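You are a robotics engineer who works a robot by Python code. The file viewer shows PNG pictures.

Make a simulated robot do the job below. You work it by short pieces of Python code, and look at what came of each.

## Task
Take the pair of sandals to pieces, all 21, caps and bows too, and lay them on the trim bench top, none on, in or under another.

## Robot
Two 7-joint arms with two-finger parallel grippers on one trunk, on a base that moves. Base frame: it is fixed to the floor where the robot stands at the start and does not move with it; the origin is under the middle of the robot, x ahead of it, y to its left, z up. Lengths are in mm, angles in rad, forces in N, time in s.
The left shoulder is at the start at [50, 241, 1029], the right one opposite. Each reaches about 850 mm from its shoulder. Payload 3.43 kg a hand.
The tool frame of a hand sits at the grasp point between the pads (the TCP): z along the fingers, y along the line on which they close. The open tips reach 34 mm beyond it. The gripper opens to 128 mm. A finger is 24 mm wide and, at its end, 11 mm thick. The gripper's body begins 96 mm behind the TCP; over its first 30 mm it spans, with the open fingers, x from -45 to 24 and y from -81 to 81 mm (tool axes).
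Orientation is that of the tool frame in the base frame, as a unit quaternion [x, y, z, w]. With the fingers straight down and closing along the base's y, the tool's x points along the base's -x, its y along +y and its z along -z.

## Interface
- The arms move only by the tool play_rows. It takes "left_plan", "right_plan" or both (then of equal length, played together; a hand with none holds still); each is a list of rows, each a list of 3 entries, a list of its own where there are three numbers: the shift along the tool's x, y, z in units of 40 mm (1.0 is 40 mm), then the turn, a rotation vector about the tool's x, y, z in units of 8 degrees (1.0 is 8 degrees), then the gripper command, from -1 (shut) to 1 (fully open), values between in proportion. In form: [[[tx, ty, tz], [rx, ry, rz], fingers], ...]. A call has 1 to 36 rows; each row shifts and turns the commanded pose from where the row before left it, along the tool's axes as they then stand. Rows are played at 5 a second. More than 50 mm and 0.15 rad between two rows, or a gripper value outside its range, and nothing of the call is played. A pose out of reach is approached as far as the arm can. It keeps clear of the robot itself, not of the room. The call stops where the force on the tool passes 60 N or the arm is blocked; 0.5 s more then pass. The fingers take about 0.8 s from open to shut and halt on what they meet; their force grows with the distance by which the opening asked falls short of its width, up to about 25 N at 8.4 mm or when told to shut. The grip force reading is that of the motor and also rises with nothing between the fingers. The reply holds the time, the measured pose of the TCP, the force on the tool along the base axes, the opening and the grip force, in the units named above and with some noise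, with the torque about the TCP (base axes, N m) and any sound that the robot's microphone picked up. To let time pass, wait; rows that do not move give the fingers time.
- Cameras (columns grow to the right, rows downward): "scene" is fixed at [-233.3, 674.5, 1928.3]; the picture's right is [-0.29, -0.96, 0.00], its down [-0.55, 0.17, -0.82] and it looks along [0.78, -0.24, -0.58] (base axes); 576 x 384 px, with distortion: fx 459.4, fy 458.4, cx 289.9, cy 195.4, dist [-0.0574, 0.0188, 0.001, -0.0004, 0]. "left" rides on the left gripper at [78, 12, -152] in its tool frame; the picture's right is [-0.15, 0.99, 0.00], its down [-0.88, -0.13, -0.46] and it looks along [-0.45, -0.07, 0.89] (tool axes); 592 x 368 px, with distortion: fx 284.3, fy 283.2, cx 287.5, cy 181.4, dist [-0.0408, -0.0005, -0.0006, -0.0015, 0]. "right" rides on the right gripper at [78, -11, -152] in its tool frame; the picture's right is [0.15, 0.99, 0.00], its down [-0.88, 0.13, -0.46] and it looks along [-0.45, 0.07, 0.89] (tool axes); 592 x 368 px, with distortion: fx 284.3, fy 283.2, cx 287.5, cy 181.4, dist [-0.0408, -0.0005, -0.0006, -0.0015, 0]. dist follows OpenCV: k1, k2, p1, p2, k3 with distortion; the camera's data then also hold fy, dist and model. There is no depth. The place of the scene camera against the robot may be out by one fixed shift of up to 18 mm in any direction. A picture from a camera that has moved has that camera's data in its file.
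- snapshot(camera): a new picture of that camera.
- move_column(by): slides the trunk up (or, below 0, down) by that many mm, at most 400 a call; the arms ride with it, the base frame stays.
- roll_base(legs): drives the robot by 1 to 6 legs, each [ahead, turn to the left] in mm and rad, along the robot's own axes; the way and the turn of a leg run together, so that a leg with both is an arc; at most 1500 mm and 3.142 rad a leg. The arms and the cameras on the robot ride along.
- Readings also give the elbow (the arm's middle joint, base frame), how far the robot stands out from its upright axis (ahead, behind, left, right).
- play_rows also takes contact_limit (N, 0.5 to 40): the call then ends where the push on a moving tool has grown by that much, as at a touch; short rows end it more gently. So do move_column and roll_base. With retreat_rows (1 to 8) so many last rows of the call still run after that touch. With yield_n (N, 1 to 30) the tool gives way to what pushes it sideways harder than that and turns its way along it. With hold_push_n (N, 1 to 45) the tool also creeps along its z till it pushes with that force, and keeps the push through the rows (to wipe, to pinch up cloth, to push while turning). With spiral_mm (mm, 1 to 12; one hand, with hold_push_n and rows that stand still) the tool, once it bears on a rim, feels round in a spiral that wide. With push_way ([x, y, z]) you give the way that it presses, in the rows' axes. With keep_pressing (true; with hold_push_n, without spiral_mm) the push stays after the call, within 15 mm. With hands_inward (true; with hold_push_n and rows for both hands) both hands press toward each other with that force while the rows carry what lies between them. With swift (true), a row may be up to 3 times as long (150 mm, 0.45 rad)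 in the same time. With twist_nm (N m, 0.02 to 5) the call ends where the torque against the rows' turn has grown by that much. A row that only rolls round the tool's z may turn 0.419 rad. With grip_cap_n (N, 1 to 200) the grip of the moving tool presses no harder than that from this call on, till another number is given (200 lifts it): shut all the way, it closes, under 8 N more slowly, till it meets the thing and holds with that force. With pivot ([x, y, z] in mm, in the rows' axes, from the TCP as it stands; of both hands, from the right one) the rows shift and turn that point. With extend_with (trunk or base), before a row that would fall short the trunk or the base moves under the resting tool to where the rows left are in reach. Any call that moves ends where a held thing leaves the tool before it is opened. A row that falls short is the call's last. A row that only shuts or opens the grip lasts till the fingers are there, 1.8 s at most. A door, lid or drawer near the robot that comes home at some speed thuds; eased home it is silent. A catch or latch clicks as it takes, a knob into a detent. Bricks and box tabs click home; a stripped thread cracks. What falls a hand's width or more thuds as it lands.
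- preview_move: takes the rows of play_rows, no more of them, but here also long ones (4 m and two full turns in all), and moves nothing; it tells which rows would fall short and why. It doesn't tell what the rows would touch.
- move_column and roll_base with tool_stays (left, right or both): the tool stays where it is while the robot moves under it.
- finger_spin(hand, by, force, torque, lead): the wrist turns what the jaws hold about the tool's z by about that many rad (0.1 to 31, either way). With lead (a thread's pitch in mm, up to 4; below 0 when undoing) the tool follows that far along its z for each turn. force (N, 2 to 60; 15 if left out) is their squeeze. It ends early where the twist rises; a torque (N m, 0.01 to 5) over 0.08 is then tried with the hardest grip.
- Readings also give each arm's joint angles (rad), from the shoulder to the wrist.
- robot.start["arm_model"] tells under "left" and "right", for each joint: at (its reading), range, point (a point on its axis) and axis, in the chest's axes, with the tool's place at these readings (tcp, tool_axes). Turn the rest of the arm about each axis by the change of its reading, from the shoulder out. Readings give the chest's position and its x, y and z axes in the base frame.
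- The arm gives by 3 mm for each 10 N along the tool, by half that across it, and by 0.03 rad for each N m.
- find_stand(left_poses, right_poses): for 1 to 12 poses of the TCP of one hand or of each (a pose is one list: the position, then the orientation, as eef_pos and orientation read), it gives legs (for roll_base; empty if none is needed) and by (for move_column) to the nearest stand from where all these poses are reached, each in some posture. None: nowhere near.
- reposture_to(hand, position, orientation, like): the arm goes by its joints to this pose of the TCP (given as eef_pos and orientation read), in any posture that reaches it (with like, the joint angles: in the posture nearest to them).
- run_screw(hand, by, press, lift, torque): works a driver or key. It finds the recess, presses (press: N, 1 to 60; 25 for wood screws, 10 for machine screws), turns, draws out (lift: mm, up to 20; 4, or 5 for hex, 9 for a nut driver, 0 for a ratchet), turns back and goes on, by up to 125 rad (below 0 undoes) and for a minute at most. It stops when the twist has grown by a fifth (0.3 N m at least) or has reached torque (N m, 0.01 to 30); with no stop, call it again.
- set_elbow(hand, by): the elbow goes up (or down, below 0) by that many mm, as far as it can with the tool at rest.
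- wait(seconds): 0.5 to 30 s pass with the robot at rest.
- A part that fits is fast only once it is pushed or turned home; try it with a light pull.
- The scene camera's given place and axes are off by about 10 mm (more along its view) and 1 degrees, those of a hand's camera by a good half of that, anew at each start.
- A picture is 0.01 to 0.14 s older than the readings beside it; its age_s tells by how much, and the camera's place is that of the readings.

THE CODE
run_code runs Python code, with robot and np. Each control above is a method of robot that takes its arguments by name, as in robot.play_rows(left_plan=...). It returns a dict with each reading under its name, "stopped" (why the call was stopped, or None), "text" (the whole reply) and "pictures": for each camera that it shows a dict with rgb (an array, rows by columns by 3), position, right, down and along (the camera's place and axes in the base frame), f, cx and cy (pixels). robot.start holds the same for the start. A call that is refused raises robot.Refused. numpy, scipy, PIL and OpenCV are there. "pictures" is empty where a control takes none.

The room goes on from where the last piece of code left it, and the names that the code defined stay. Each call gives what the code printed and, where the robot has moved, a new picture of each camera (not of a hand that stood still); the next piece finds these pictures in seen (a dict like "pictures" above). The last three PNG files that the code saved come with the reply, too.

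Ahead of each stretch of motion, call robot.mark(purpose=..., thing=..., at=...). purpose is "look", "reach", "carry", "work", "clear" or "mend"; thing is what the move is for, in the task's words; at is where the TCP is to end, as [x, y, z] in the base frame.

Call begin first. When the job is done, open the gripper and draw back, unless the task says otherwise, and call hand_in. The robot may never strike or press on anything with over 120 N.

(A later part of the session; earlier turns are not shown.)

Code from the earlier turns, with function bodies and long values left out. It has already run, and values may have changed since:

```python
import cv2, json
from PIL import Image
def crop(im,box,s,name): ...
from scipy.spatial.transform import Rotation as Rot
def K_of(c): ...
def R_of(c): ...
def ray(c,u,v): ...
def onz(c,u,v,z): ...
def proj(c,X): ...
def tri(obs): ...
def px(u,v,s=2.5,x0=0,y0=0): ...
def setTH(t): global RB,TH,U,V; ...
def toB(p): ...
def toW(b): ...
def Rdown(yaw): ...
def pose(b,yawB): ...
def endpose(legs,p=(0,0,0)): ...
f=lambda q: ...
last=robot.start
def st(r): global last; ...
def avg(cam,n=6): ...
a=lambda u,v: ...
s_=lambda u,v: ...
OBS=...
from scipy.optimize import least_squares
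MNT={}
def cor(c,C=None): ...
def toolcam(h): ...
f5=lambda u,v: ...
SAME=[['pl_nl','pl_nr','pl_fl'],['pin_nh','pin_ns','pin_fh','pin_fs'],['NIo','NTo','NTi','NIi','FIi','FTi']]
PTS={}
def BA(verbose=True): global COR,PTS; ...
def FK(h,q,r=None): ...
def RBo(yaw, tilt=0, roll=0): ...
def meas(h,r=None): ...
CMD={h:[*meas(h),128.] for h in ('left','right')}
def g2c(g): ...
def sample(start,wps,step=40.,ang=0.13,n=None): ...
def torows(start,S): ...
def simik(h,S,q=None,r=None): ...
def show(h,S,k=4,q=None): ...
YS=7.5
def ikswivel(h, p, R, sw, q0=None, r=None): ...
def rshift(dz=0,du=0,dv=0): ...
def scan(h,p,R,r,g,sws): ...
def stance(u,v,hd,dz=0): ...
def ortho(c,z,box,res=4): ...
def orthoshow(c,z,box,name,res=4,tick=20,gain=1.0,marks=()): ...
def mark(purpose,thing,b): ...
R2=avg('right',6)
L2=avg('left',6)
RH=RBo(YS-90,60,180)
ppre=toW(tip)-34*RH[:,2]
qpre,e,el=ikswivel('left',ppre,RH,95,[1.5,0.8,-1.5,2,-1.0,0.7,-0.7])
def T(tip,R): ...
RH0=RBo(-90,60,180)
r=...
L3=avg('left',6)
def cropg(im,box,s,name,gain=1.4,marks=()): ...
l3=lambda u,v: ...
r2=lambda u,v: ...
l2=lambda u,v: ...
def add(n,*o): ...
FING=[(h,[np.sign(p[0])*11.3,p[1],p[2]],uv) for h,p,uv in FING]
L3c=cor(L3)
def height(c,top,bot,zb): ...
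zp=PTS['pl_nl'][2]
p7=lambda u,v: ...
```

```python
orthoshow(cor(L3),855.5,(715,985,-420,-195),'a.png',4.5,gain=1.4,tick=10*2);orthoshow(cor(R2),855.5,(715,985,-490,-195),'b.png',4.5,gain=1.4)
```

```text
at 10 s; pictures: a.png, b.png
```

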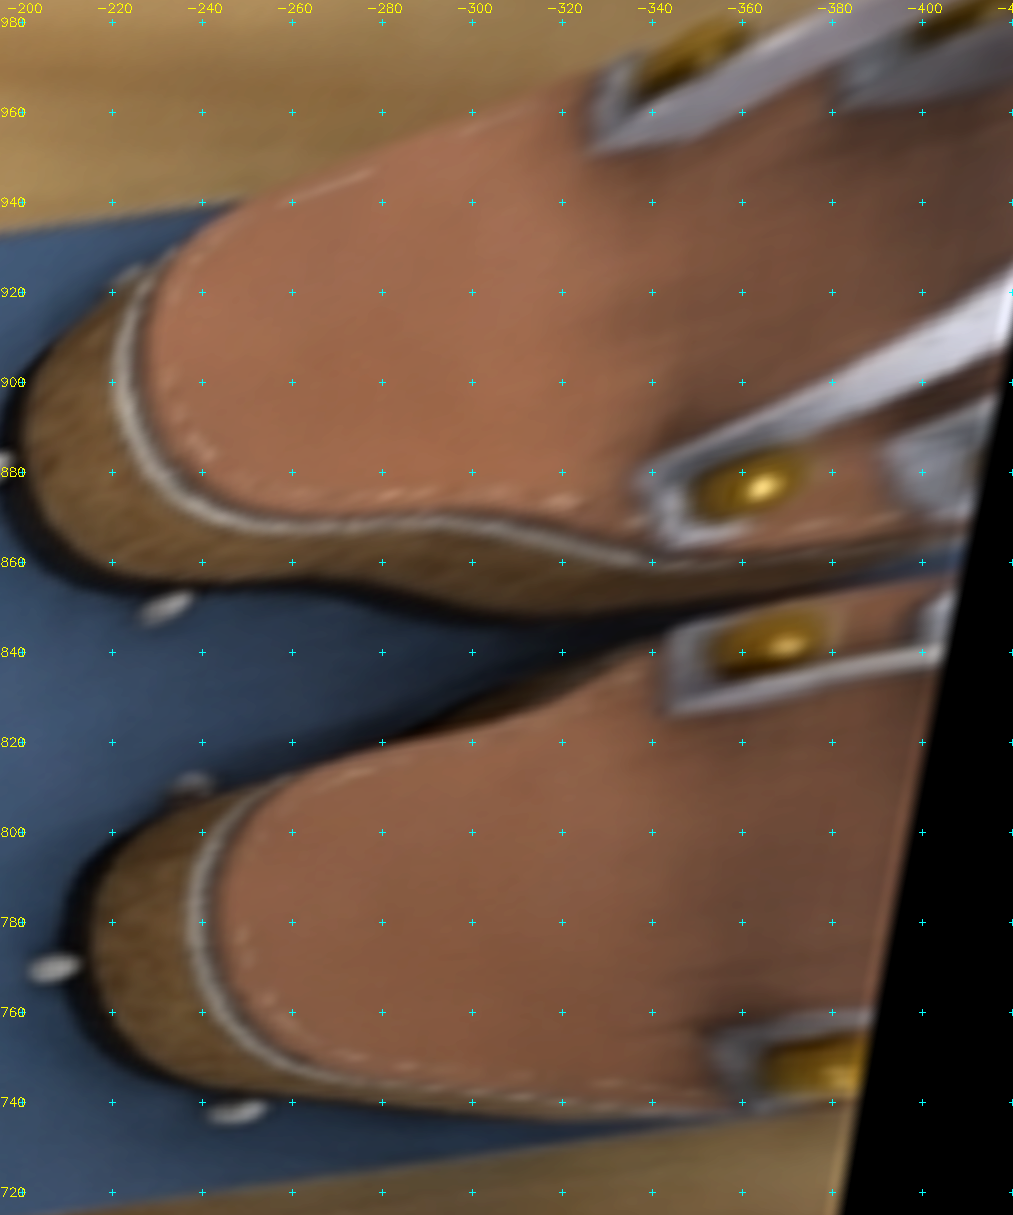

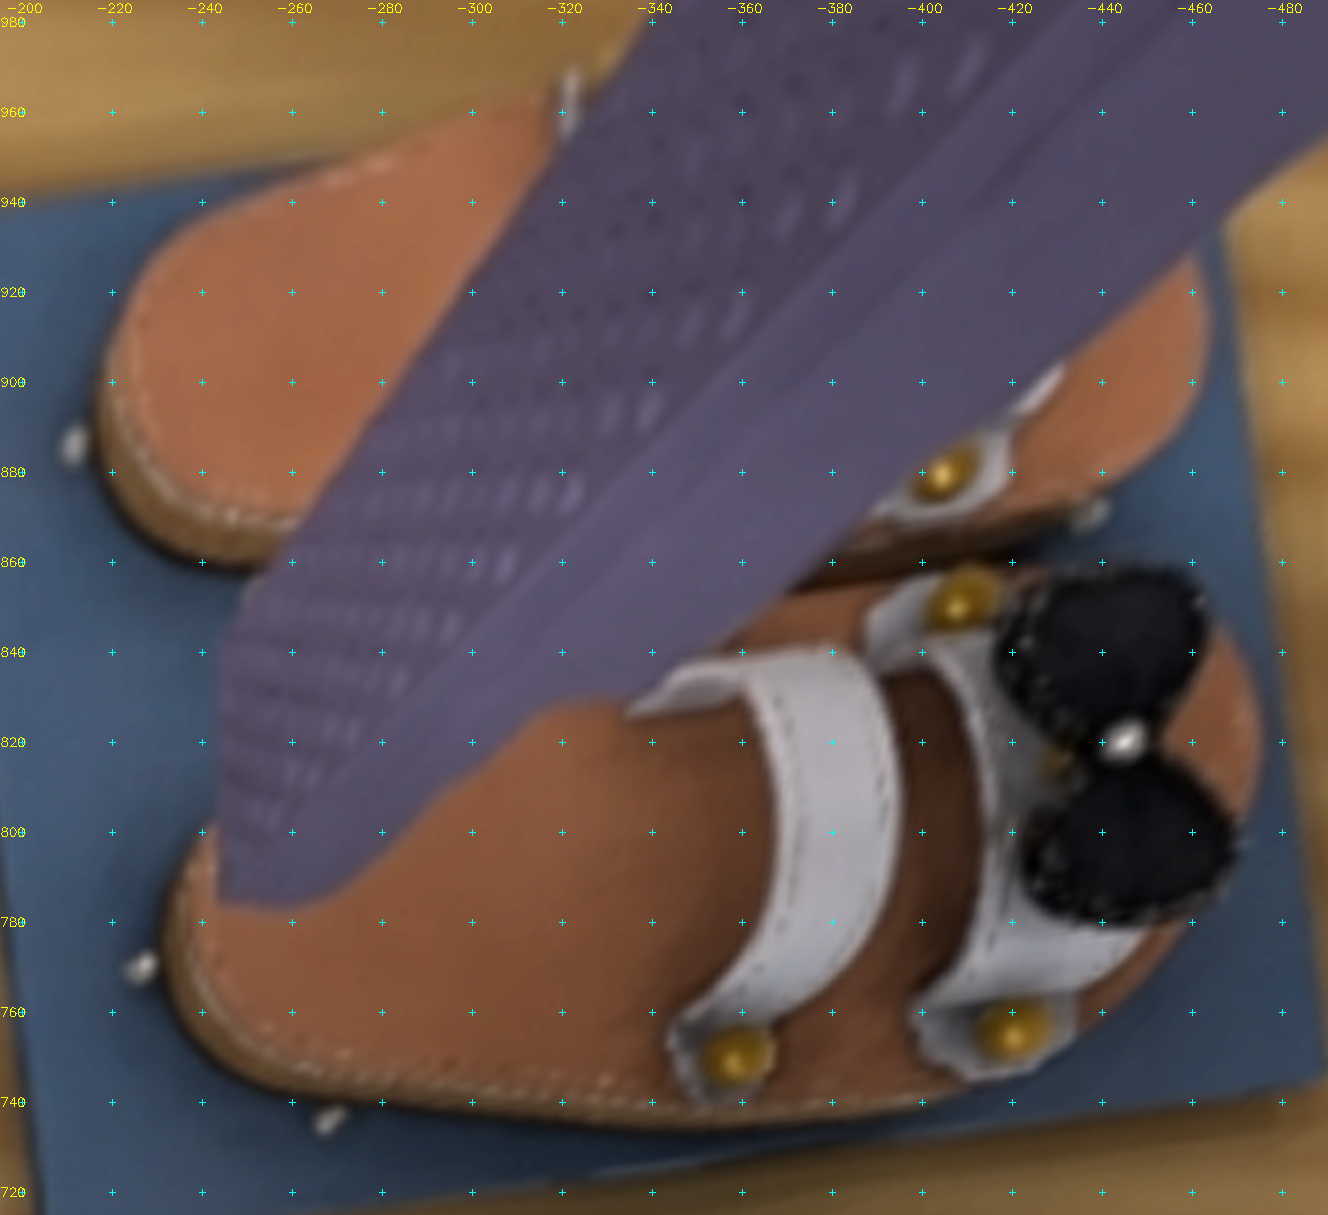

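```python
def path(start,wps,vmax=42.,acc=14.,wmax=0.14):
    """wps: dicts p (bench), R, g, r (corner radius), v (speed cap on the piece that ends here, mm/row)"""
    N=[dict(p=start[0],R=start[1],g=start[2],r=0)]
    for w in wps:
        q=N[-1];N.append(dict(p=toW(w['p']) if 'p' in w else q['p'],R=w.get('R',q['R']),g=w.get('g',q['g']),r=w.get('r',0),v=w.get('v',vmax)))
    Ls=[max(np.linalg.norm(b['p']-a['p']),np.linalg.norm(Rot.from_matrix(a['R'].T@b['R']).as_rotvec())*vmax/wmax,1e-3) for a,b in zip(N,N[1:])]
    cs=np.r_[0,np.cumsum(Ls)]
    def lin(s):
        i=int(np.clip(np.searchsorted(cs,s,side='right')-1,0,len(Ls)-1));t=(s-cs[i])/Ls[i];a,b=N[i],N[i+1]
        return a['p']+(b['p']-a['p'])*t,a['R']@Rot.from_rotvec(Rot.from_matrix(a['R'].T@b['R']).as_rotvec()*t).as_matrix(),a['g']+(b['g']-a['g'])*t,b['v']
    def at(s):
        p,R,g,v=lin(s)
        for i in range(1,len(N)-1):
            ra=min(N[i]['r'],Ls[i-1]*(0.95 if N[i-1]['r']==0 else 0.5));rb=min(N[i]['r'],Ls[i]*(0.95 if N[i+1]['r']==0 else 0.5))
            if ra>0 and cs[i]-ra<s<cs[i]+rb:
                t=(s-cs[i]+ra)/(ra+rb);p=(1-t)**2*lin(cs[i]-ra)[0]+2*t*(1-t)*N[i]['p']+t*t*lin(cs[i]+rb)[0]
        return p,R,g,v
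    ss=np.linspace(0,cs[-1],400);vv=np.array([at(s)[3] for s in ss],float);ds=ss[1]
    vv[0]=min(vv[0],acc*0.6);vv[-1]=min(vv[-1],acc*0.4)
    for i in range(1,400): vv[i]=min(vv[i],np.sqrt(vv[i-1]**2+2*acc*ds))
    for i in range(398,-1,-1): vv[i]=min(vv[i],np.sqrt(vv[i+1]**2+2*acc*ds))
    tt=np.r_[0,np.cumsum(ds/((vv[1:]+vv[:-1])/2))]
    n=max(1,int(np.ceil(tt[-1])))
    while True:
        S=[at(np.interp(tt[-1]*k/n,tt,ss))[:3] for k in range(1,n+1)]
        rw=torows(start,S)
        if max(np.linalg.norm(x[0]) for x in rw)*40<49 and max(np.linalg.norm(x[1]) for x in rw)*8<8.5: return S
        n+=1
def hold(S,n,g=None): return [(S[-1][0],S[-1][1],S[-1][2] if g is None else g)]*n
LOG=[]
def play(left=None,right=None,pre=False,**kw):
    D={k:v for k,v in (('left',left),('right',right)) if v is not None};n=max(len(v) for v in D.values())
    D={k:list(v)+hold(v,n-len(v)) for k,v in D.items()}
    plans={k+'_plan':torows(CMD[k],v) for k,v in D.items()}
    if pre:
        t=robot.preview_move(**plans)['text'];print(n,'rows:',t);return t=='every row is in reach'
    r=robot.play_rows(**plans,**kw);st(r);LOG.append({k:v for k,v in r.items() if k!='pictures'})
    for k,v in D.items():
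        if r['stopped'] is None and not any(x in kw for x in('hold_push_n','yield_n')): CMD[k]=list(v[-1])
        else: CMD[k]=[*meas(k),v[-1][2]]
        print('   ',k,'err',np.round(toB(meas(k)[0]-v[-1][0]),1),'rot',np.round(np.degrees(toB(Rot.from_matrix(meas(k)[1]@v[-1][1].T).as_rotvec())),2),'T',np.round(toB(r[k+'_torque']),2))
    ex=[l for l in r['text'].split('\n') if not l.startswith(('left_','right_','time_s','trunk','robot x','stands','chest'))]
    if ex: print('   ',ex)
    return r
CMD['left']=[ppre,RH,128.];CMD['right']=[toW([702.6,-90.2,1165]),meas('right')[1],128.]
gN=np.array([784.3,-319.5,847.5])
S=path(CMD['left'],[dict(p=T(gN+[-10,75,22],RH),g=112,r=40),dict(p=T(gN,RH),v=25)])
if play(left=S,pre=True):
    mark('reach','near sandal',T(gN,RH));r=play(left=S)
    L4=avg('left',6);cropg(L4['rgb'],(130,0,450,260),4.5,'a.png')
```

```text
9 rows: every row is in reach
t 12.6 stopped None
  left B [ 782.2 -289.8  863.4] z [ 0.116 -0.859 -0.499] y [-0.991 -0.133 -0.001] F [ 0.9 -1.  -0.6] gap 111.8 gf 0.0 elb [745. 211. 961.] q [1.351, 0.255, -1.497, 1.878, -2.019, 0.621, 0.288]
  right B [ 702.5  -90.3 1165.1] z [ 0.  0. -1.] y [0.002 1.    0.   ] F [-0.4 -0.5 -0.2] gap 128.1 gf 0.0 elb [ 654. -349. 1260.] q [2.407, 0.134, -1.365, 1.29, -0.78, 2.014, -1.707]
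    left err [ 1.7  0.5 -1.1] rot [-0.08 -0.05  0.14] T [ 0.01 -0.03  0.02]
    ["left joints allow a turn about the tool's z of: [4.538, -3.316]", 'stops so far: 1']
at 13 s; pictures: scene, left, a.png
```

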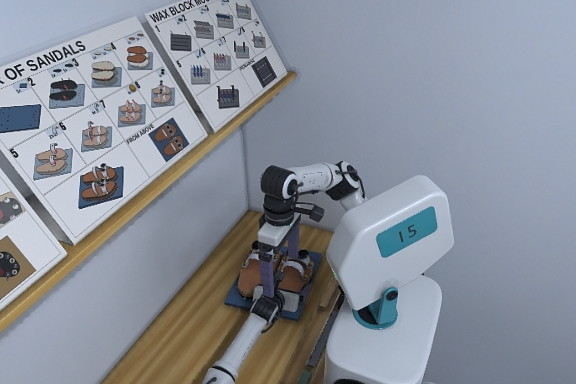

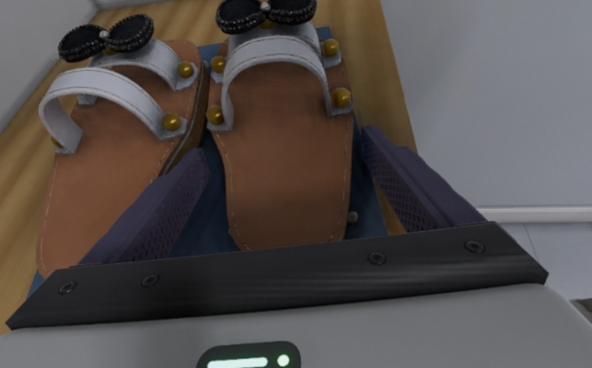

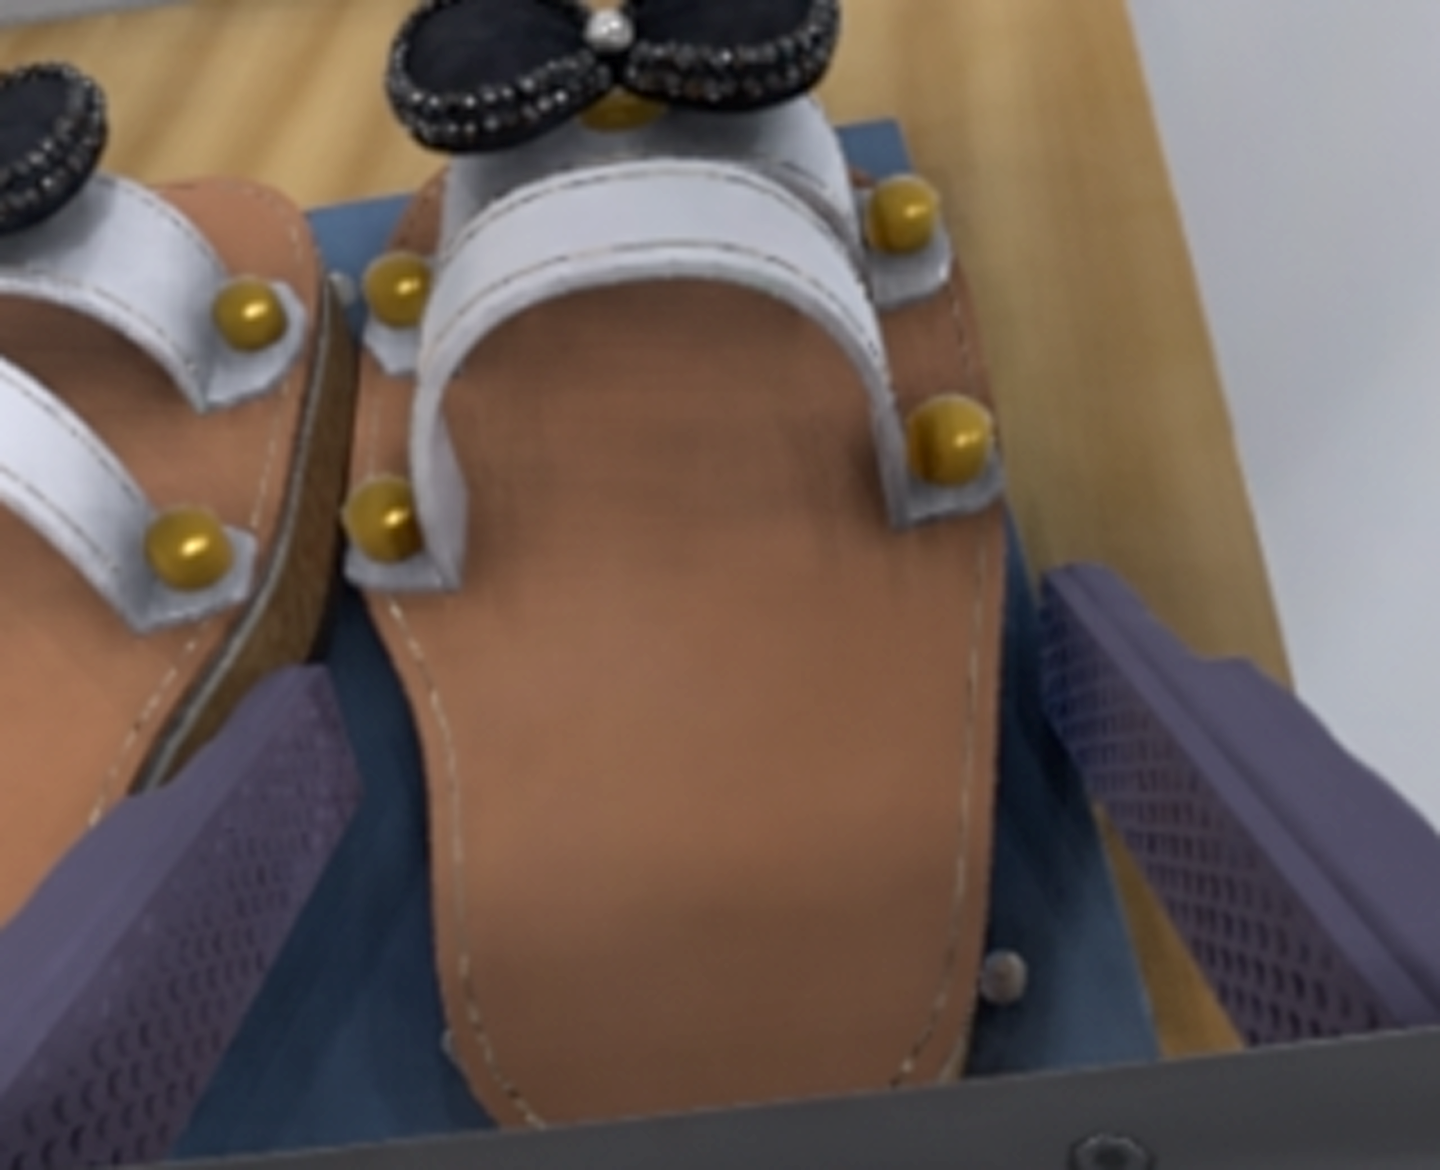

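```python
l4=lambda u,v:(L4,*px(u,v,4.5,130,0))
add('NIo',l4(951,439));add('NIi',l4(385,518));add('FIi',l4(189,548));add('FTi',l4(249,314));add('NTo',l4(903,214));add('NTi',l4(401,290));add('pearlN',l4(608,31));add('pin_ns',l4(1003,977));add('pl_nr',l4(896,119))
add('tabNo',l4(897,527),l3(1196,88));add('tabNi',l4(459,588),l3(836,149));add('tabFi',l4(141,630),l3(569,188));SAME.append(['tabNo','tabNi','tabFi'])
BA()
def camtcp(c):
    h=c['cam'];Rm=R_of(c).T@MNT[h][1];return np.array(c['position'])-Rm@MNT[h][0],Rm
for c in (L3,L4,R2): print(np.round(toB(camtcp(c)[0]),1))
print(np.round(toB(ppre),1),np.round(T(gN,RH),1),np.round(toB(FK('left',last['left_joint angles'])[0]),1))
```

```text
left [ 2.5  3.5 -2.1] [ 0.84 -0.14  0.26]
right [2.7 4.9 5.6] [ 0.27 -0.25 -0.35]
scene [ 1.2 -1.4  6.9] [ 0.27 -0.1  -1.27]
pl_nl [ 710.6 -208.1  831.3] [[-0.2, 0.4], [-0.3, 0.5], [0.2, -0.2], [0.3, 2.2], [0.5, -0.4], [-0.3, 1.2]]
pin_nh [ 773.5 -228.7  837.7] [[-0.4, 0.3], [-0.4, -0.1], [-0.0, 0.1], [0.0, 0.2], [0.3, -0.3], [0.2, 0.2]]
pin_ns [ 738.8 -272.5  837.7] [[-0.4, 0.4], [-0.2, 0.2], [-0.0, -0.0], [-0.1, 0.4], [0.1, 0.0], [-0.2, 0.4], [0.4, 0.1]]
NIo [ 744.5 -348.5  868.6] [[-0.1, 0.4], [-0.3, -0.6], [0.1, 0.0], [0.1, -0.1], [0.2, -0.4], [-0.3, 0.1]]
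pin_fh [ 893.6 -213.8  837.7] [[-0.6, 0.3], [0.1, 0.1], [-0.1, 0.0], [0.2, -0.2]]
pin_fs [ 860.1 -256.   837.7] [[-0.1, 0.2], [-0.0, -0.0], [0.2, 0.1]]
NTo [ 750.2 -407.6  868.6] [[-0.1, 0.2], [0.1, 0.1], [0.0, -0.1], [-0.1, -0.0]]
NTi [ 841.8 -396.8  868.6] [[-0.3, -0.4], [-0.3, 0.2], [0.5, -0.5], [-0.3, -0.5]]
NIi [ 832.4 -337.3  868.6] [[0.1, -0.6], [-0.1, -0.3], [-0.2, -0.2], [0.1, -0.0], [0.1, 0.1]]
FIi [ 864.9 -333.6  868.6] [[0.2, -0.3], [0.2, 0.2], [0.1, 0.1], [0.4, -0.1], [-0.3, -0.5]]
FTi [ 870.5 -393.   868.6] [[0.0, -0.6], [0.0, -0.1], [0.4, 0.1], [0.0, -0.1], [-0.1, -0.4]]
pl_nr [ 749.3 -504.8  831.3] [[0.1, 0.2], [0.0, -0.0], [0.0, -0.2], [0.0, -0.1]]
pl_fl [ 949.6 -180.3  831.3] [[-0.2, 0.1], [-0.2, -0.3], [0.9, 0.4], [0.3, 0.2]]
pearlN [ 796.1 -402.5  907.4] [[-0.3, -0.2], [-0.1, 0.2], [0.2, -0.3], [-0.2, -0.1]]
FIo [ 954.1 -322.4  868.6] [[-0.0, 0.1], [0.0, -0.0]]
tabNo [ 752.7 -336.1  863. ] [[0.1, -0.1], [-0.1, 0.2]]
tabNi [ 820.3 -327.1  863. ] [[-0.0, 0.1], [0.0, -0.3]]
tabFi [ 872.  -321.2  863. ] [[0.0, -0.0], [-0.0, 0.1]]
[[-0.1, 0.3], [0.2, 1.2], [-0.2, -0.5], [0.2, -0.4], [0.5, 0.6], [0.4, 0.3], [0.0, -0.4], [-0.0, -0.7]]
[748.9 -50.2 914.6]
[ 782.  -289.9  863.7]
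[ 704.6  -91.6 1167. ]
[748.2 -50.8 914. ] [ 780.5 -290.3  864.5] [ 782.2 -290.5  865. ]
at 13 s; pictures: none, as the robot has not moved
```

```python
def cur(h): return toB(CMD[h][0])
CMD['left'][0]=(meas('left')[0]+camtcp(L4)[0])/2
p=cur('left')+[-2.6,-0.3,0]
S=[(toW(p),RH,100.),(toW(p),RH,0.),(toW(p),RH,0.),(toW(p),RH,0.)]
r=play(left=S)
mark('carry','near sandal',T([742,-45,836],RH0))
S=path(CMD['left'],[dict(p=p+[0,0,20],v=7)])
r=play(left=S+hold(S,2))
L5=avg('left',4);cropg(L5['rgb'],(130,0,450,260),4,'a.png')
crop(r['pictures']['scene']['rgb'] if 'scene' in r['pictures'] else avg('scene',2)['rgb'],(205,220,345,335),7,'b.png')
```

```text
t 13.7 stopped None
  left B [ 779.3 -288.3  864.5] z [ 0.118 -0.859 -0.499] y [-0.991 -0.136 -0.001] F [0.3 5.4 0.4] gap 93.4 gf 24.2 elb [743. 213. 962.] q [1.347, 0.258, -1.494, 1.892, -2.037, 0.634, 0.305]
  right B [ 702.6  -89.9 1165. ] z [ 0.  0. -1.] y [0.002 1.    0.   ] F [-1.   0.1  0. ] gap 128.1 gf 0.1 elb [ 654. -349. 1260.] q [2.407, 0.134, -1.365, 1.29, -0.78, 2.014, -1.707]
    left err [-0.1  1.8  1. ] rot [-0.07 -0.08  0.29] T [-0.04  0.03  0.16]
    ["left joints allow a turn about the tool's z of: [4.538, -3.316]", 'stops so far: 1']
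t 14.8 stopped None
  left B [ 778.5 -289.7  883.3] z [ 0.113 -0.857 -0.503] y [-0.992 -0.13  -0.001] F [-0.5  3.1 -2.8] gap 92.5 gf 20.9 elb [750. 213. 973.] q [1.384, 0.253, -1.468, 1.892, -1.988, 0.66, 0.3]
  right B [ 702.6  -90.1 1165.1] z [ 0.  0. -1.] y [0.002 1.    0.   ] F [-0.  -0.3 -0.1] gap 128.1 gf 0.0 elb [ 654. -349. 1260.] q [2.407, 0.134, -1.365, 1.29, -0.78, 2.014, -1.707]
    left err [-1.   0.4 -0.2] rot [ 0.2  -0.04 -0.06] T [ 0.08 -0.03  0.07]
    ["left joints allow a turn about the tool's z of: [4.538, -3.316]", 'stops so far: 1']
at 15 s; pictures: scene, left, a.png, b.png
```

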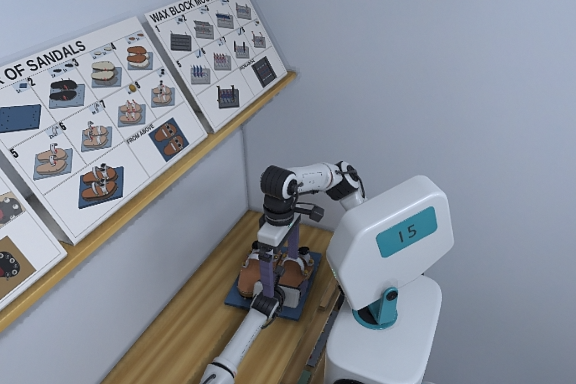

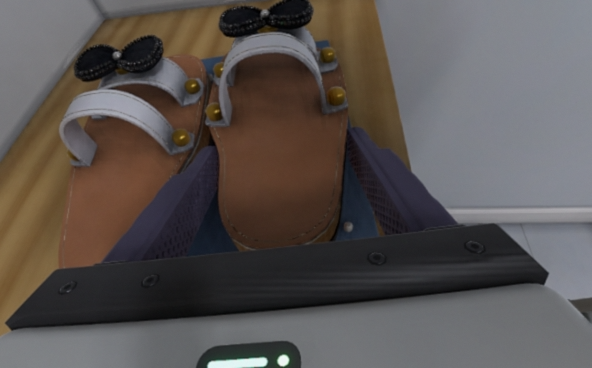

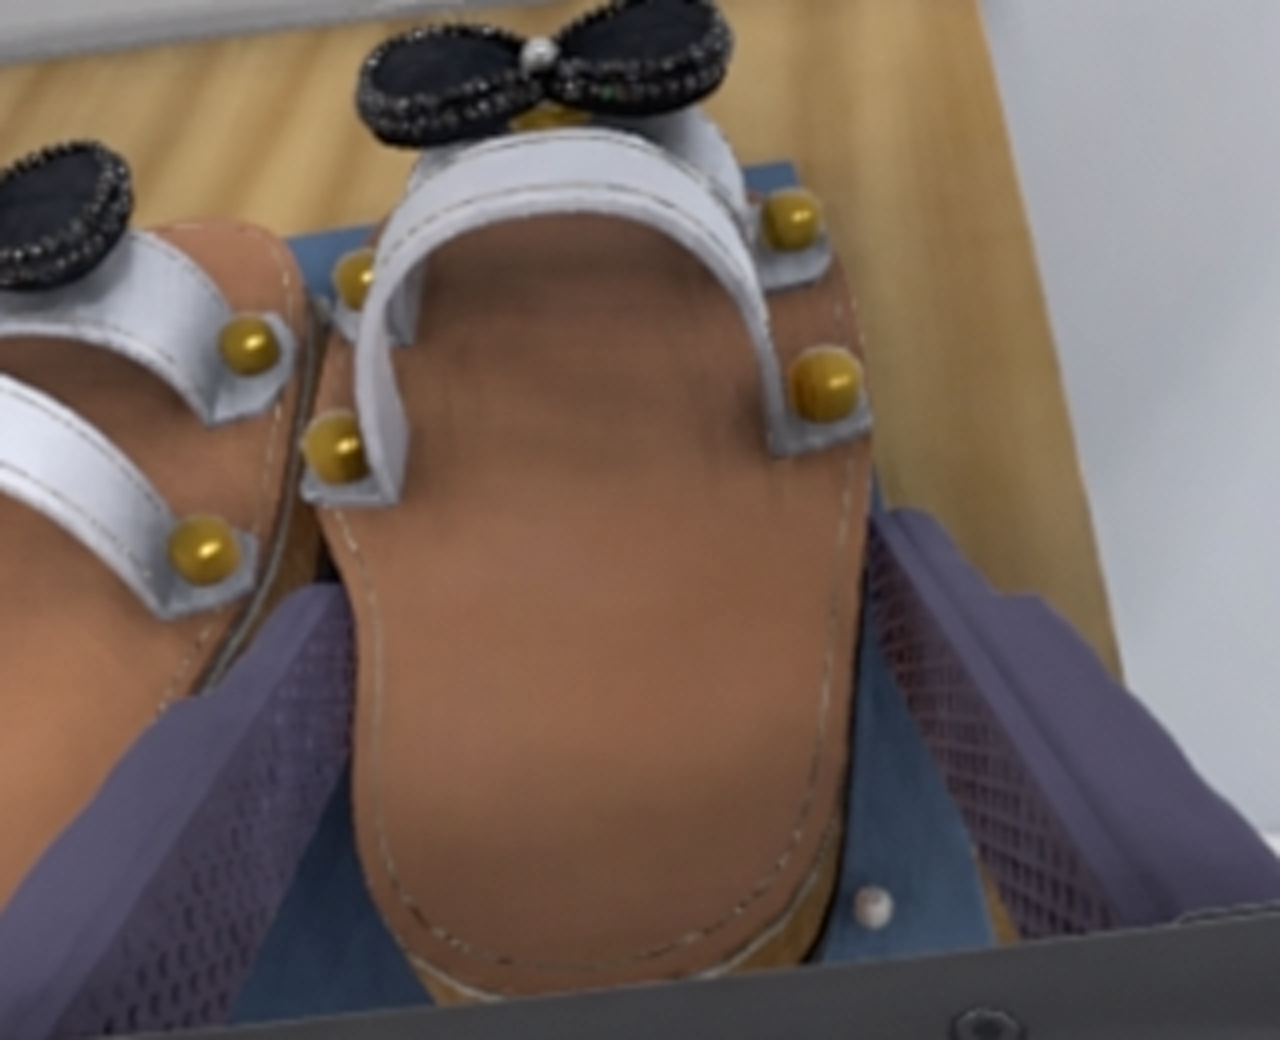

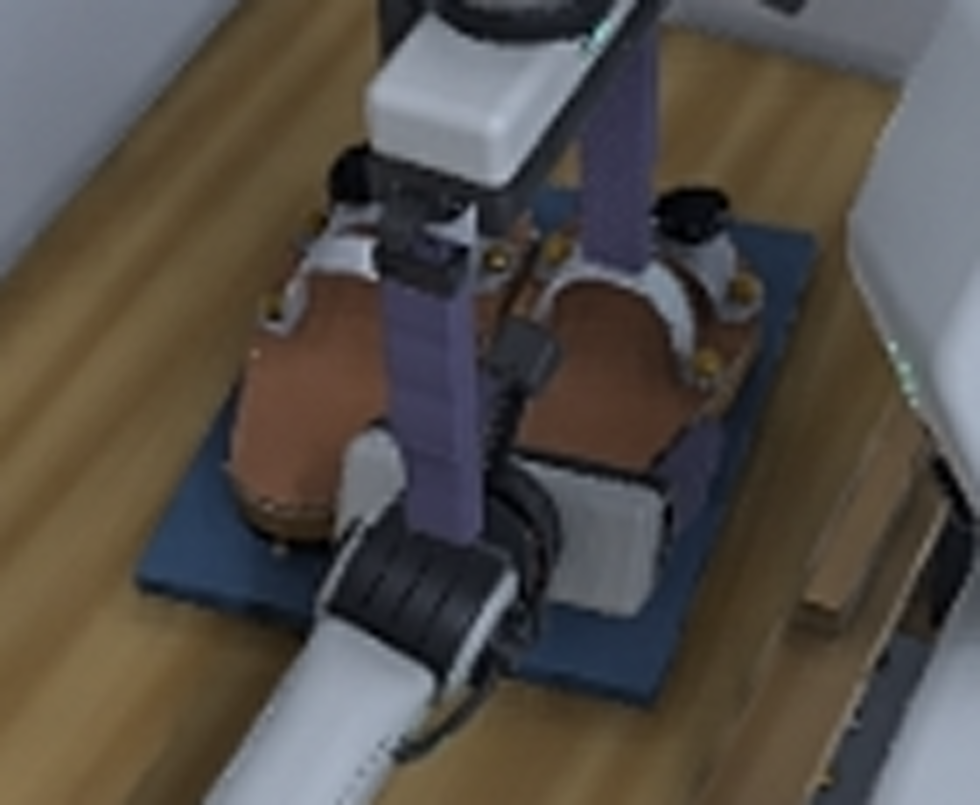

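```python
MODN={n:PTS[n].copy() for n in ('NIo','NIi','NTo','NTi','pearlN','tabNo','tabNi')}
def fitpose(mod,obs,ctr,planar=False,x0=None):
    def tf(x,P): return Rot.from_rotvec(RB@x[3:]).apply(np.array(P)-ctr)+ctr+RB@x[:3]
    def f(x):
        r=np.concatenate([proj(cor(c),tf(x,mod[n]))[0]-[u,v] for n,(c,u,v) in obs])
        return np.r_[r,x[3:5]*1000] if planar else r
    so=least_squares(f,np.zeros(6) if x0 is None else x0,x_scale=[1,1,1,.01,.01,.01])
    print('shift',np.round(so.x[:3],1),'rot',np.round(np.degrees(so.x[3:]),1),'res',np.round(so.fun,1))
    return lambda P:tf(so.x,P)
l5=lambda u,v:(L5,*px(u,v,4,130,0))
tf=fitpose(MODN,[('NIo',l5(827,384)),('NIi',l5(339,447)),('NTo',l5(792,219)),('NTi',l5(364,279)),('pearlN',l5(539,53)),('tabNo',l5(776,455)),('tabNi',l5(400,504))],toW([785,-325,850]))
for n,b in (('toe',[815,-470,832]),('heel',[775,-236,832]),('inner',[852,-400,832]),('outer',[738,-380,832])): print(n,np.round(toB(tf(toW(b))),1))
print(proj(cor(L5),[PTS['FIi'],PTS['FTi'],PTS['pin_ns']]),l5(202,550)[1:],l5(249,345)[1:],l5(873,906)[1:])
```

```text
shift [ 2.9 -2.3 19.1] rot [ 6.8  0.7 -0.6] res [-0.5 -0.2 -0.2  0.1 -0.2 -0.2  0.2 -0.5  0.3  0.6  0.8 -0.1 -0.4  0.3]
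toe [ 816.1 -469.5  833.6]
heel [ 778.7 -236.7  861.9]
inner [ 853.9 -400.3  841.5]
outer [ 740.1 -379.4  845.3]
[[183.42063514 136.99685773]
 [194.42123466  86.19725899]
 [350.24433279 226.63617417]] (180.125, 137.125) (191.875, 85.875) (347.875, 226.125)
at 15 s; pictures: none, as the robot has not moved
```

```python
def onplane(c,uv,P0,n):
    d=ray(c,*uv);o=c['position'];return o+d*((P0-o)@n)/(d@n)
ax=PTS['tabNi']-PTS['tabNo'];ax/=np.linalg.norm(ax);nn=np.cross([0,0,1],ax);print('yaw',np.degrees(np.arctan2(*toB(ax)[[1,0]])))
for uv in [(668,252),(668,277)]: print(np.round(toB(onplane(cor(L4),l4(*uv)[1:],PTS['tabNo'],nn)),1))
top=onplane(cor(L4),l4(668,252)[1:],PTS['tabNo'],nn)
print('front edge',np.round(toB(onz(cor(L4),*l4(665,157)[1:],top[2])),1))
mid=(PTS['NIo']+PTS['NIi'])/2; ST=np.array([mid[0],mid[1],top[2]]);print(toB(ST),toB(tf(ST)))
RT=Rot.from_rotvec(RB@np.radians([6.8,0.7,-0.6])).as_matrix()@RBo(YS)
gs=toB(tf(ST))
SR=path(CMD['right'],[dict(p=[770,-320,1140],R=RT,g=80,r=120),dict(p=T(gs,RT)-55*toB(RT[:,2]),g=60)])
SR2=SR+path(SR[-1],[dict(p=T(gs,RT)+12*toB(RT[:,2]))])
show('right',SR2,3);play(right=SR2,pre=True)
```

```text
yaw 7.59806182812023
[ 779.9 -332.5  914.7]
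[ 780.4 -332.4  911.4]
front edge [ 781.9 -353.   914.7]
[ 788.42959954 -342.92970057  914.72833977] [ 791.88619858 -352.85001805  931.17536424]
   2 [ 726. -171. 1156.] [ 2.38  0.39 -1.41  1.46 -0.79  2.01 -1.85] 0.4 [ 650. -430. 1242.]
   5 [ 760. -280. 1130.] [ 2.36  0.71 -1.53  1.57 -0.84  2.01 -2.17] 0.3 [ 622. -517. 1204.]
   8 [ 786. -349. 1054.] [ 2.23  0.95 -1.58  1.71 -0.99  1.94 -2.35] 0.0 [ 605. -569. 1148.]
   11 [ 793. -362. 1007.] [ 2.16  1.03 -1.61  1.79 -1.06  1.86 -2.39] 0.3 [ 597. -584. 1125.]
   14 [ 792. -355.  953.] [ 2.07  1.07 -1.66  1.91 -1.13  1.74 -2.37] 0.2 [ 594. -592. 1105.]
15 rows: every row is in reach
at 15 s; pictures: scene
```

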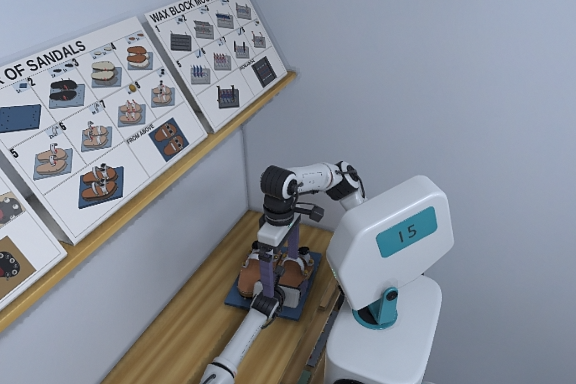

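```python
plook=toW(T(gs,RT)-45*toB(RT[:,2]))
for sw in (40,45,50,55,60):
    q,e,el=ikswivel('right',plook,RT,sw,[2.6,0.6,-2.2,1.7,-0.8,1.6,-2.5]);print(sw,np.round(q,2),round(e,1),np.round(el))
qR,e,el=ikswivel('right',plook,RT,45,[2.6,0.6,-2.2,1.7,-0.8,1.6,-2.5])
q0=np.array(last['right_joint angles'])
lc=toB(cor(L5)['position']);print('left cam',np.round(lc))
for t in np.linspace(0,1,9):
    p,R,pts=FK('right',q0+(qR-q0)*t);print(round(t,2),np.round(toB(p)),np.round(toB(R[:,2]),2),np.round(toB(pts[3])),'tip to left cam',np.round(min(np.linalg.norm(toB(p+R@[0,y,z])-lc) for y in(-75,75) for z in (34,0,-50,-100))))
S=path([plook,RT,60],[dict(p=T(gs,RT)+12*toB(RT[:,2])),dict(p=T(gs+[0,10,5],RBo(YS)),R=RBo(YS)),dict(p=[742,-65,940],R=RBo(0))])
show('right',S,2,qR)
```

```text
40 [ 2.83  0.72 -2.57  1.77 -0.67  1.48 -2.71] 27.8 [ 538. -524. 1252.]
45 [ 2.84  0.73 -2.57  1.77 -0.68  1.48 -2.71] 20.1 [ 536. -528. 1249.]
50 [ 2.84  0.75 -2.57  1.78 -0.69  1.48 -2.71] 12.3 [ 535. -532. 1246.]
55 [ 2.84  0.76 -2.57  1.78 -0.69  1.48 -2.71] 4.5 [ 534. -535. 1243.]
60 [ 2.82  0.8  -2.53  1.79 -0.72  1.5  -2.69] 0.0 [ 536. -542. 1235.]
left cam [ 755. -195. 1027.]
0.0 [ 703.  -90. 1165.] [-0. -0. -1.] [ 654. -351. 1260.] tip to left cam 120.0
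0.12 [ 727. -114. 1152.] [ 0.04 -0.02 -1.  ] [ 642. -373. 1267.] tip to left cam 96.0
0.25 [ 750. -144. 1139.] [ 0.06 -0.04 -1.  ] [ 628. -396. 1272.] tip to left cam 84.0
0.38 [ 770. -178. 1124.] [ 0.06 -0.04 -1.  ] [ 614. -419. 1274.] tip to left cam 91.0
0.5 [ 786. -215. 1107.] [ 0.06 -0.04 -1.  ] [ 599. -442. 1274.] tip to left cam 75.0
0.62 [ 796. -253. 1089.] [ 0.05 -0.03 -1.  ] [ 584. -464. 1272.] tip to left cam 49.0
0.75 [ 801. -291. 1067.] [ 0.03  0.   -1.  ] [ 568. -486. 1267.] tip to left cam 48.0
0.88 [ 801. -326. 1042.] [ 0.01  0.05 -1.  ] [ 552. -508. 1259.] tip to left cam 69.0
1.0 [ 795. -356. 1014.] [-0.02  0.1  -0.99] [ 536. -528. 1249.] tip to left cam 93.0
   1 [ 792. -358.  971.] [ 2.78  0.81 -2.57  1.88 -0.77  1.39 -2.66] 0.3 [ 542. -546. 1229.]
   3 [ 788. -322.  968.] [ 2.76  0.65 -2.51  1.92 -0.76  1.34 -2.54] 0.0 [ 558. -507. 1257.]
   5 [ 774. -246.  960.] [ 2.72  0.47 -2.41  1.95 -0.67  1.24 -2.36] 0.0 [ 578. -458. 1278.]
   7 [ 761. -170.  951.] [ 2.68  0.28 -2.3   1.91 -0.57  1.16 -2.2 ] 0.0 [ 597. -400. 1291.]
   9 [748. -98. 944.] [ 2.64  0.08 -2.21  1.82 -0.5   1.12 -2.08] 0.0 [ 608. -339. 1294.]
   11 [742. -65. 940.] [ 2.62 -0.01 -2.18  1.75 -0.46  1.12 -2.03] 0.3 [ 612. -310. 1291.]
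at 15 s; pictures: none, as the robot has not moved
```

```python
plook=toW([790,-350,1080]);Rl=RBo(YS)
qR,e,el=ikswivel('right',plook,Rl,58,[2.6,0.6,-2.2,1.7,-0.8,1.6,-2.5]);print(np.round(qR,2),e,el)
cl=[]
for t in np.linspace(0,1,11):
    p,R,pts=FK('right',q0+(qR-q0)*t);cl.append(min(np.linalg.norm(toB(p+R@[0,y,z])-lc) for y in(-75,75) for z in (34,0,-50,-100)))
print(np.round(cl))
S=path([plook,Rl,128],[dict(p=T(gs,RT)-35*toB(RT[:,2]),R=RT,g=38,r=20),dict(p=T(gs,RT)+12*toB(RT[:,2]))]);show('right',S,2,qR)
if e<1 and min(cl)>75:
    mark('mend','near sandal',toB(plook))
    r=robot.reposture_to(hand='right',position=[float(x) for x in plook],orientation=[float(x) for x in Rot.from_matrix(Rl).as_quat()],like=[float(x) for x in qR]);st(r)
    CMD['right']=[*meas('right'),128.]
    R3=avg('right',6);cropg(R3['rgb'],(170,0,420,240),5,'a.png',marks=proj(cor(R3),[tf(MODN[n]) for n in MODN]+[tf(ST)]+[PTS[n] for n in('FIi','FTi','FIo')]))
```

```text
[ 2.82  0.67 -2.38  1.63 -0.71  1.71 -2.65] 1.9584503290689682e-13 [ 542.5468704  -511.43724094 1260.38036907]
[120. 106.  98. 100. 109.  91.  72.  60.  60.  70.  87.]
   1 [ 791. -355. 1045.] [ 2.8   0.75 -2.41  1.72 -0.74  1.62 -2.64] 0.0 [ 543. -530. 1244.]
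   3 [ 792. -359.  983.] [ 2.74  0.86 -2.47  1.85 -0.8   1.47 -2.62] 0.2 [ 546. -555. 1217.]
   5 [ 792. -355.  953.] [ 2.71  0.87 -2.49  1.91 -0.85  1.39 -2.6 ] 0.2 [ 551. -558. 1210.]
at 15 s; pictures: none, as the robot has not moved
```

```python
plook=toW([790,-352,1092])
qR,e,el=ikswivel('right',plook,Rl,53,[2.8,0.6,-2.4,1.7,-0.8,1.6,-2.5]);print(np.round(qR,2),e,el)
if e<1:
    mark('mend','near sandal',toB(plook))
    r=robot.reposture_to(hand='right',position=[float(x) for x in plook],orientation=[float(x) for x in Rot.from_matrix(Rl).as_quat()],like=[float(x) for x in qR]);st(r)
    CMD['right']=[*meas('right'),128.]
    R3=avg('right',6);cropg(R3['rgb'],(170,0,420,240),5,'a.png',marks=proj(cor(R3),[tf(MODN[n]) for n in MODN]+[tf(ST)]+[PTS[n] for n in('FIi','FTi','FIo')]))
```

```text
[ 2.87  0.62 -2.46  1.59 -0.65  1.7  -2.72] 3.140517226098317e-13 [ 532.49736018 -497.58092898 1274.2480683 ]
t 16.6 stopped None
  left B [ 778.6 -289.4  883.5] z [ 0.115 -0.857 -0.503] y [-0.991 -0.132 -0.002] F [ 0.1  3.6 -2.2] gap 91.9 gf 20.7 elb [750. 215. 972.] q [1.381, 0.253, -1.47, 1.892, -1.993, 0.658, 0.3]
  right B [ 790.8 -352.7 1092.3] z [ 0.003  0.003 -1.   ] y [-0.131  0.991  0.003] F [-0.   0.6  0. ] gap 128.1 gf 0.1 elb [ 570. -531. 1230.] q [2.644, 0.77, -2.086, 1.593, -0.843, 1.854, -2.543]
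at 17 s; pictures: scene, right, a.png
```

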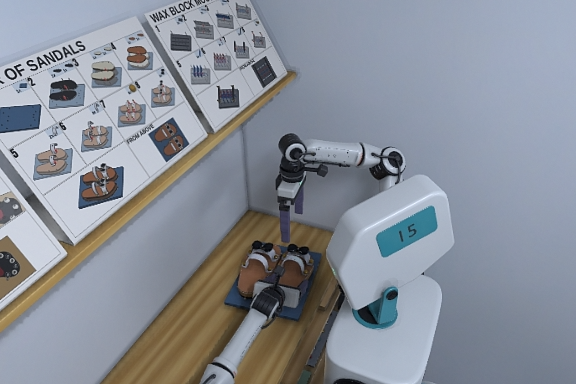

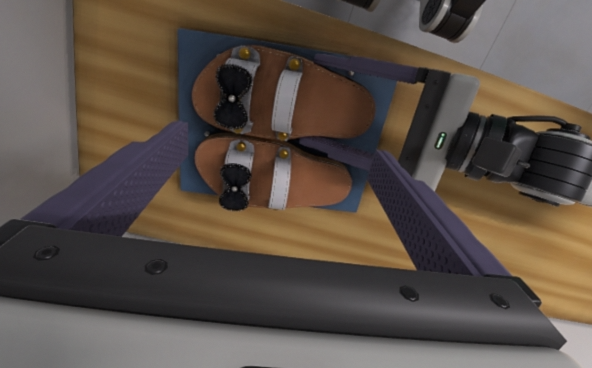

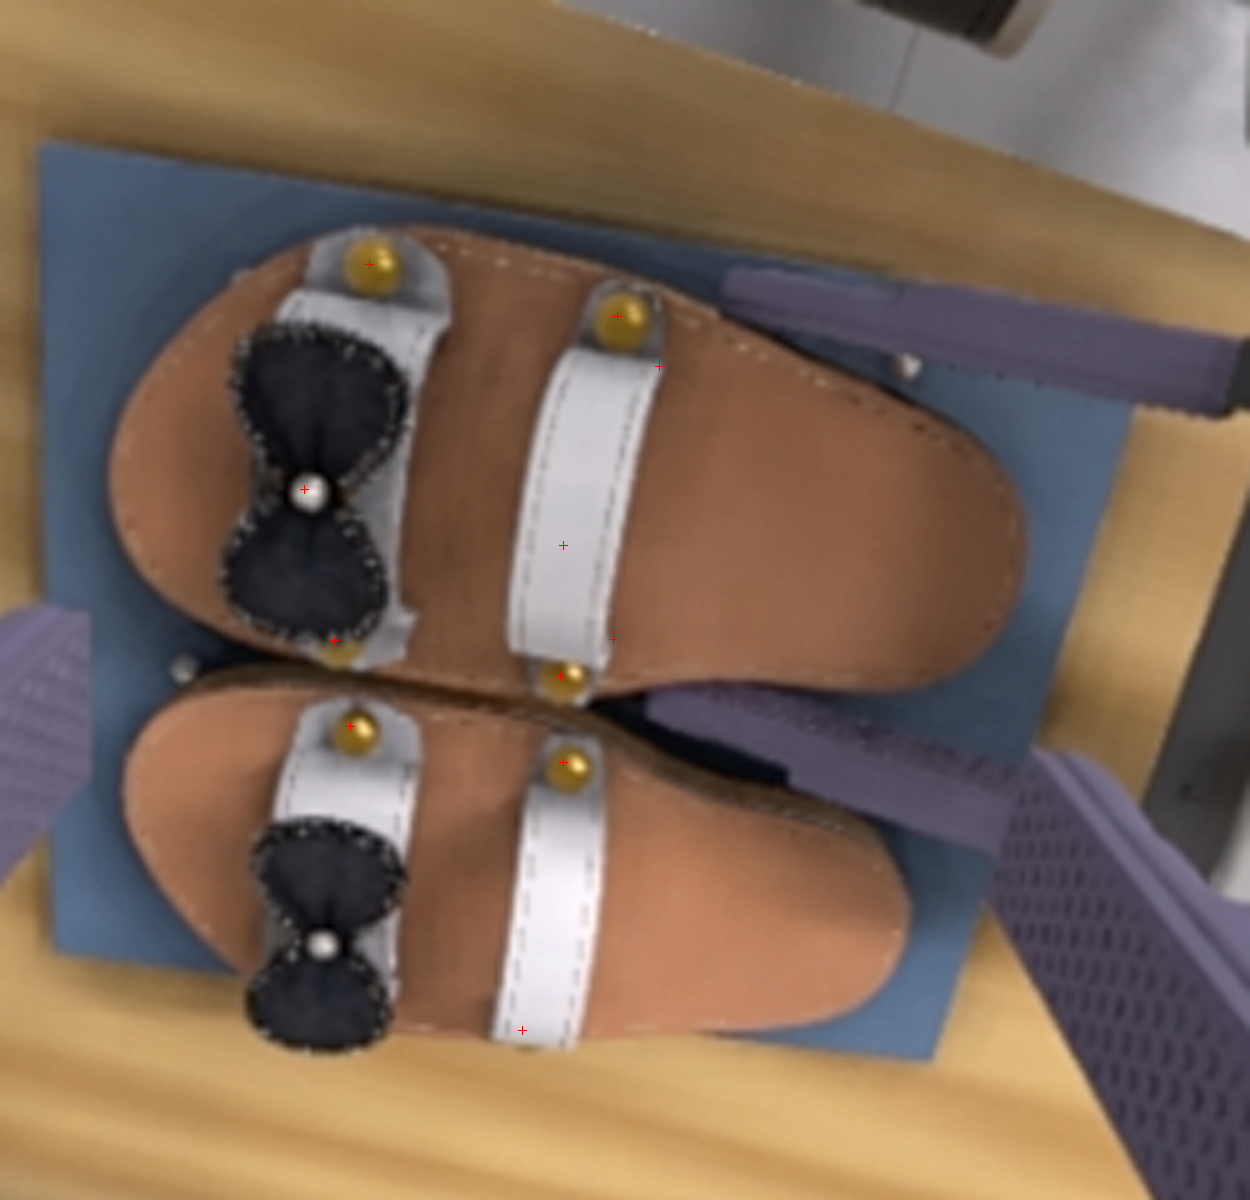

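```python
r=robot.set_elbow(hand='right',by=55);st(r);print(r['text'].split('\n')[0])
S=path(CMD['right'],[dict(p=T(gs,RT)-35*toB(RT[:,2]),R=RT,g=38,r=20),dict(p=T(gs,RT)+12*toB(RT[:,2]))]);show('right',S,2)
```

```text
t 17.9 stopped None
  left B [ 778.5 -289.4  883.5] z [ 0.113 -0.857 -0.503] y [-0.992 -0.13  -0.001] F [-0.1  3.6 -1.9] gap 91.8 gf 19.8 elb [750. 215. 972.] q [1.379, 0.253, -1.47, 1.894, -1.995, 0.658, 0.302]
  right B [ 788.8 -353.7 1091.6] z [ 0.001  0.002 -1.   ] y [-0.131  0.991  0.002] F [-0.9  1.  -0.6] gap 128.1 gf 0.0 elb [ 526. -487. 1287.] q [2.918, 0.567, -2.555, 1.595, -0.597, 1.655, -2.772]
time_s: 17.9
   1 [ 792. -356. 1054.] [ 2.89  0.65 -2.57  1.7  -0.64  1.56 -2.74] 0.2 [ 527. -509. 1271.]
   3 [ 793. -359.  986.] [ 2.8   0.8  -2.57  1.85 -0.74  1.42 -2.68] 0.2 [ 539. -543. 1236.]
   5 [ 792. -355.  953.] [ 2.75  0.83 -2.57  1.91 -0.81  1.34 -2.64] 0.3 [ 547. -550. 1225.]
at 18 s; pictures: scene
```

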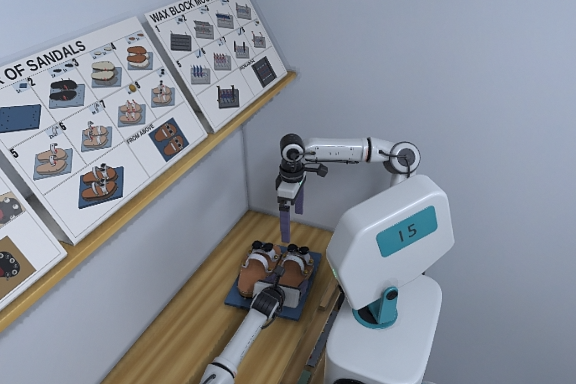

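```python
CMD['right']=[(meas('right')[0]+CMD['right'][0])/2,meas('right')[1],128.]
gs=toB(tf(ST))+[1,1,0]
mark('mend','near sandal',T(gs,RT)+12*toB(RT[:,2]))
S=path(CMD['right'],[dict(p=T(gs,RT)-22*toB(RT[:,2]),R=RT,g=40)],vmax=30)
r=play(right=S)
R4=avg('right',6);cropg(R4['rgb'],(170,20,420,260),5,'a.png',marks=proj(cor(R4),[tf(MODN[n]) for n in MODN]+[tf(ST)]+[PTS[n] for n in('FIi','FTi','FIo')]))
```

```text
t 19.4 stopped None
  left B [ 780.4 -288.7  882.5] z [ 0.113 -0.857 -0.503] y [-0.992 -0.13  -0.001] F [-0.   4.4 -0.7] gap 92.1 gf 20.0 elb [748. 212. 973.] q [1.379, 0.253, -1.471, 1.892, -1.993, 0.658, 0.3]
  right B [ 793.2 -355.9  986.6] z [-0.009  0.112 -0.994] y [-0.124  0.986  0.112] F [-0.5  0.2 -0.1] gap 40.3 gf 0.1 elb [ 557. -563. 1196.] q [2.621, 0.922, -2.29, 1.841, -0.887, 1.55, -2.555]
    right err [-0.3  2.6 -0.2] rot [-0.36 -0.18  0.24] T [ 0.03 -0.01 -0.01]
    ["right joints allow a turn about the tool's z of: [5.585, -0.524]", 'stops so far: 1']
at 19 s; pictures: scene, right, a.png
```

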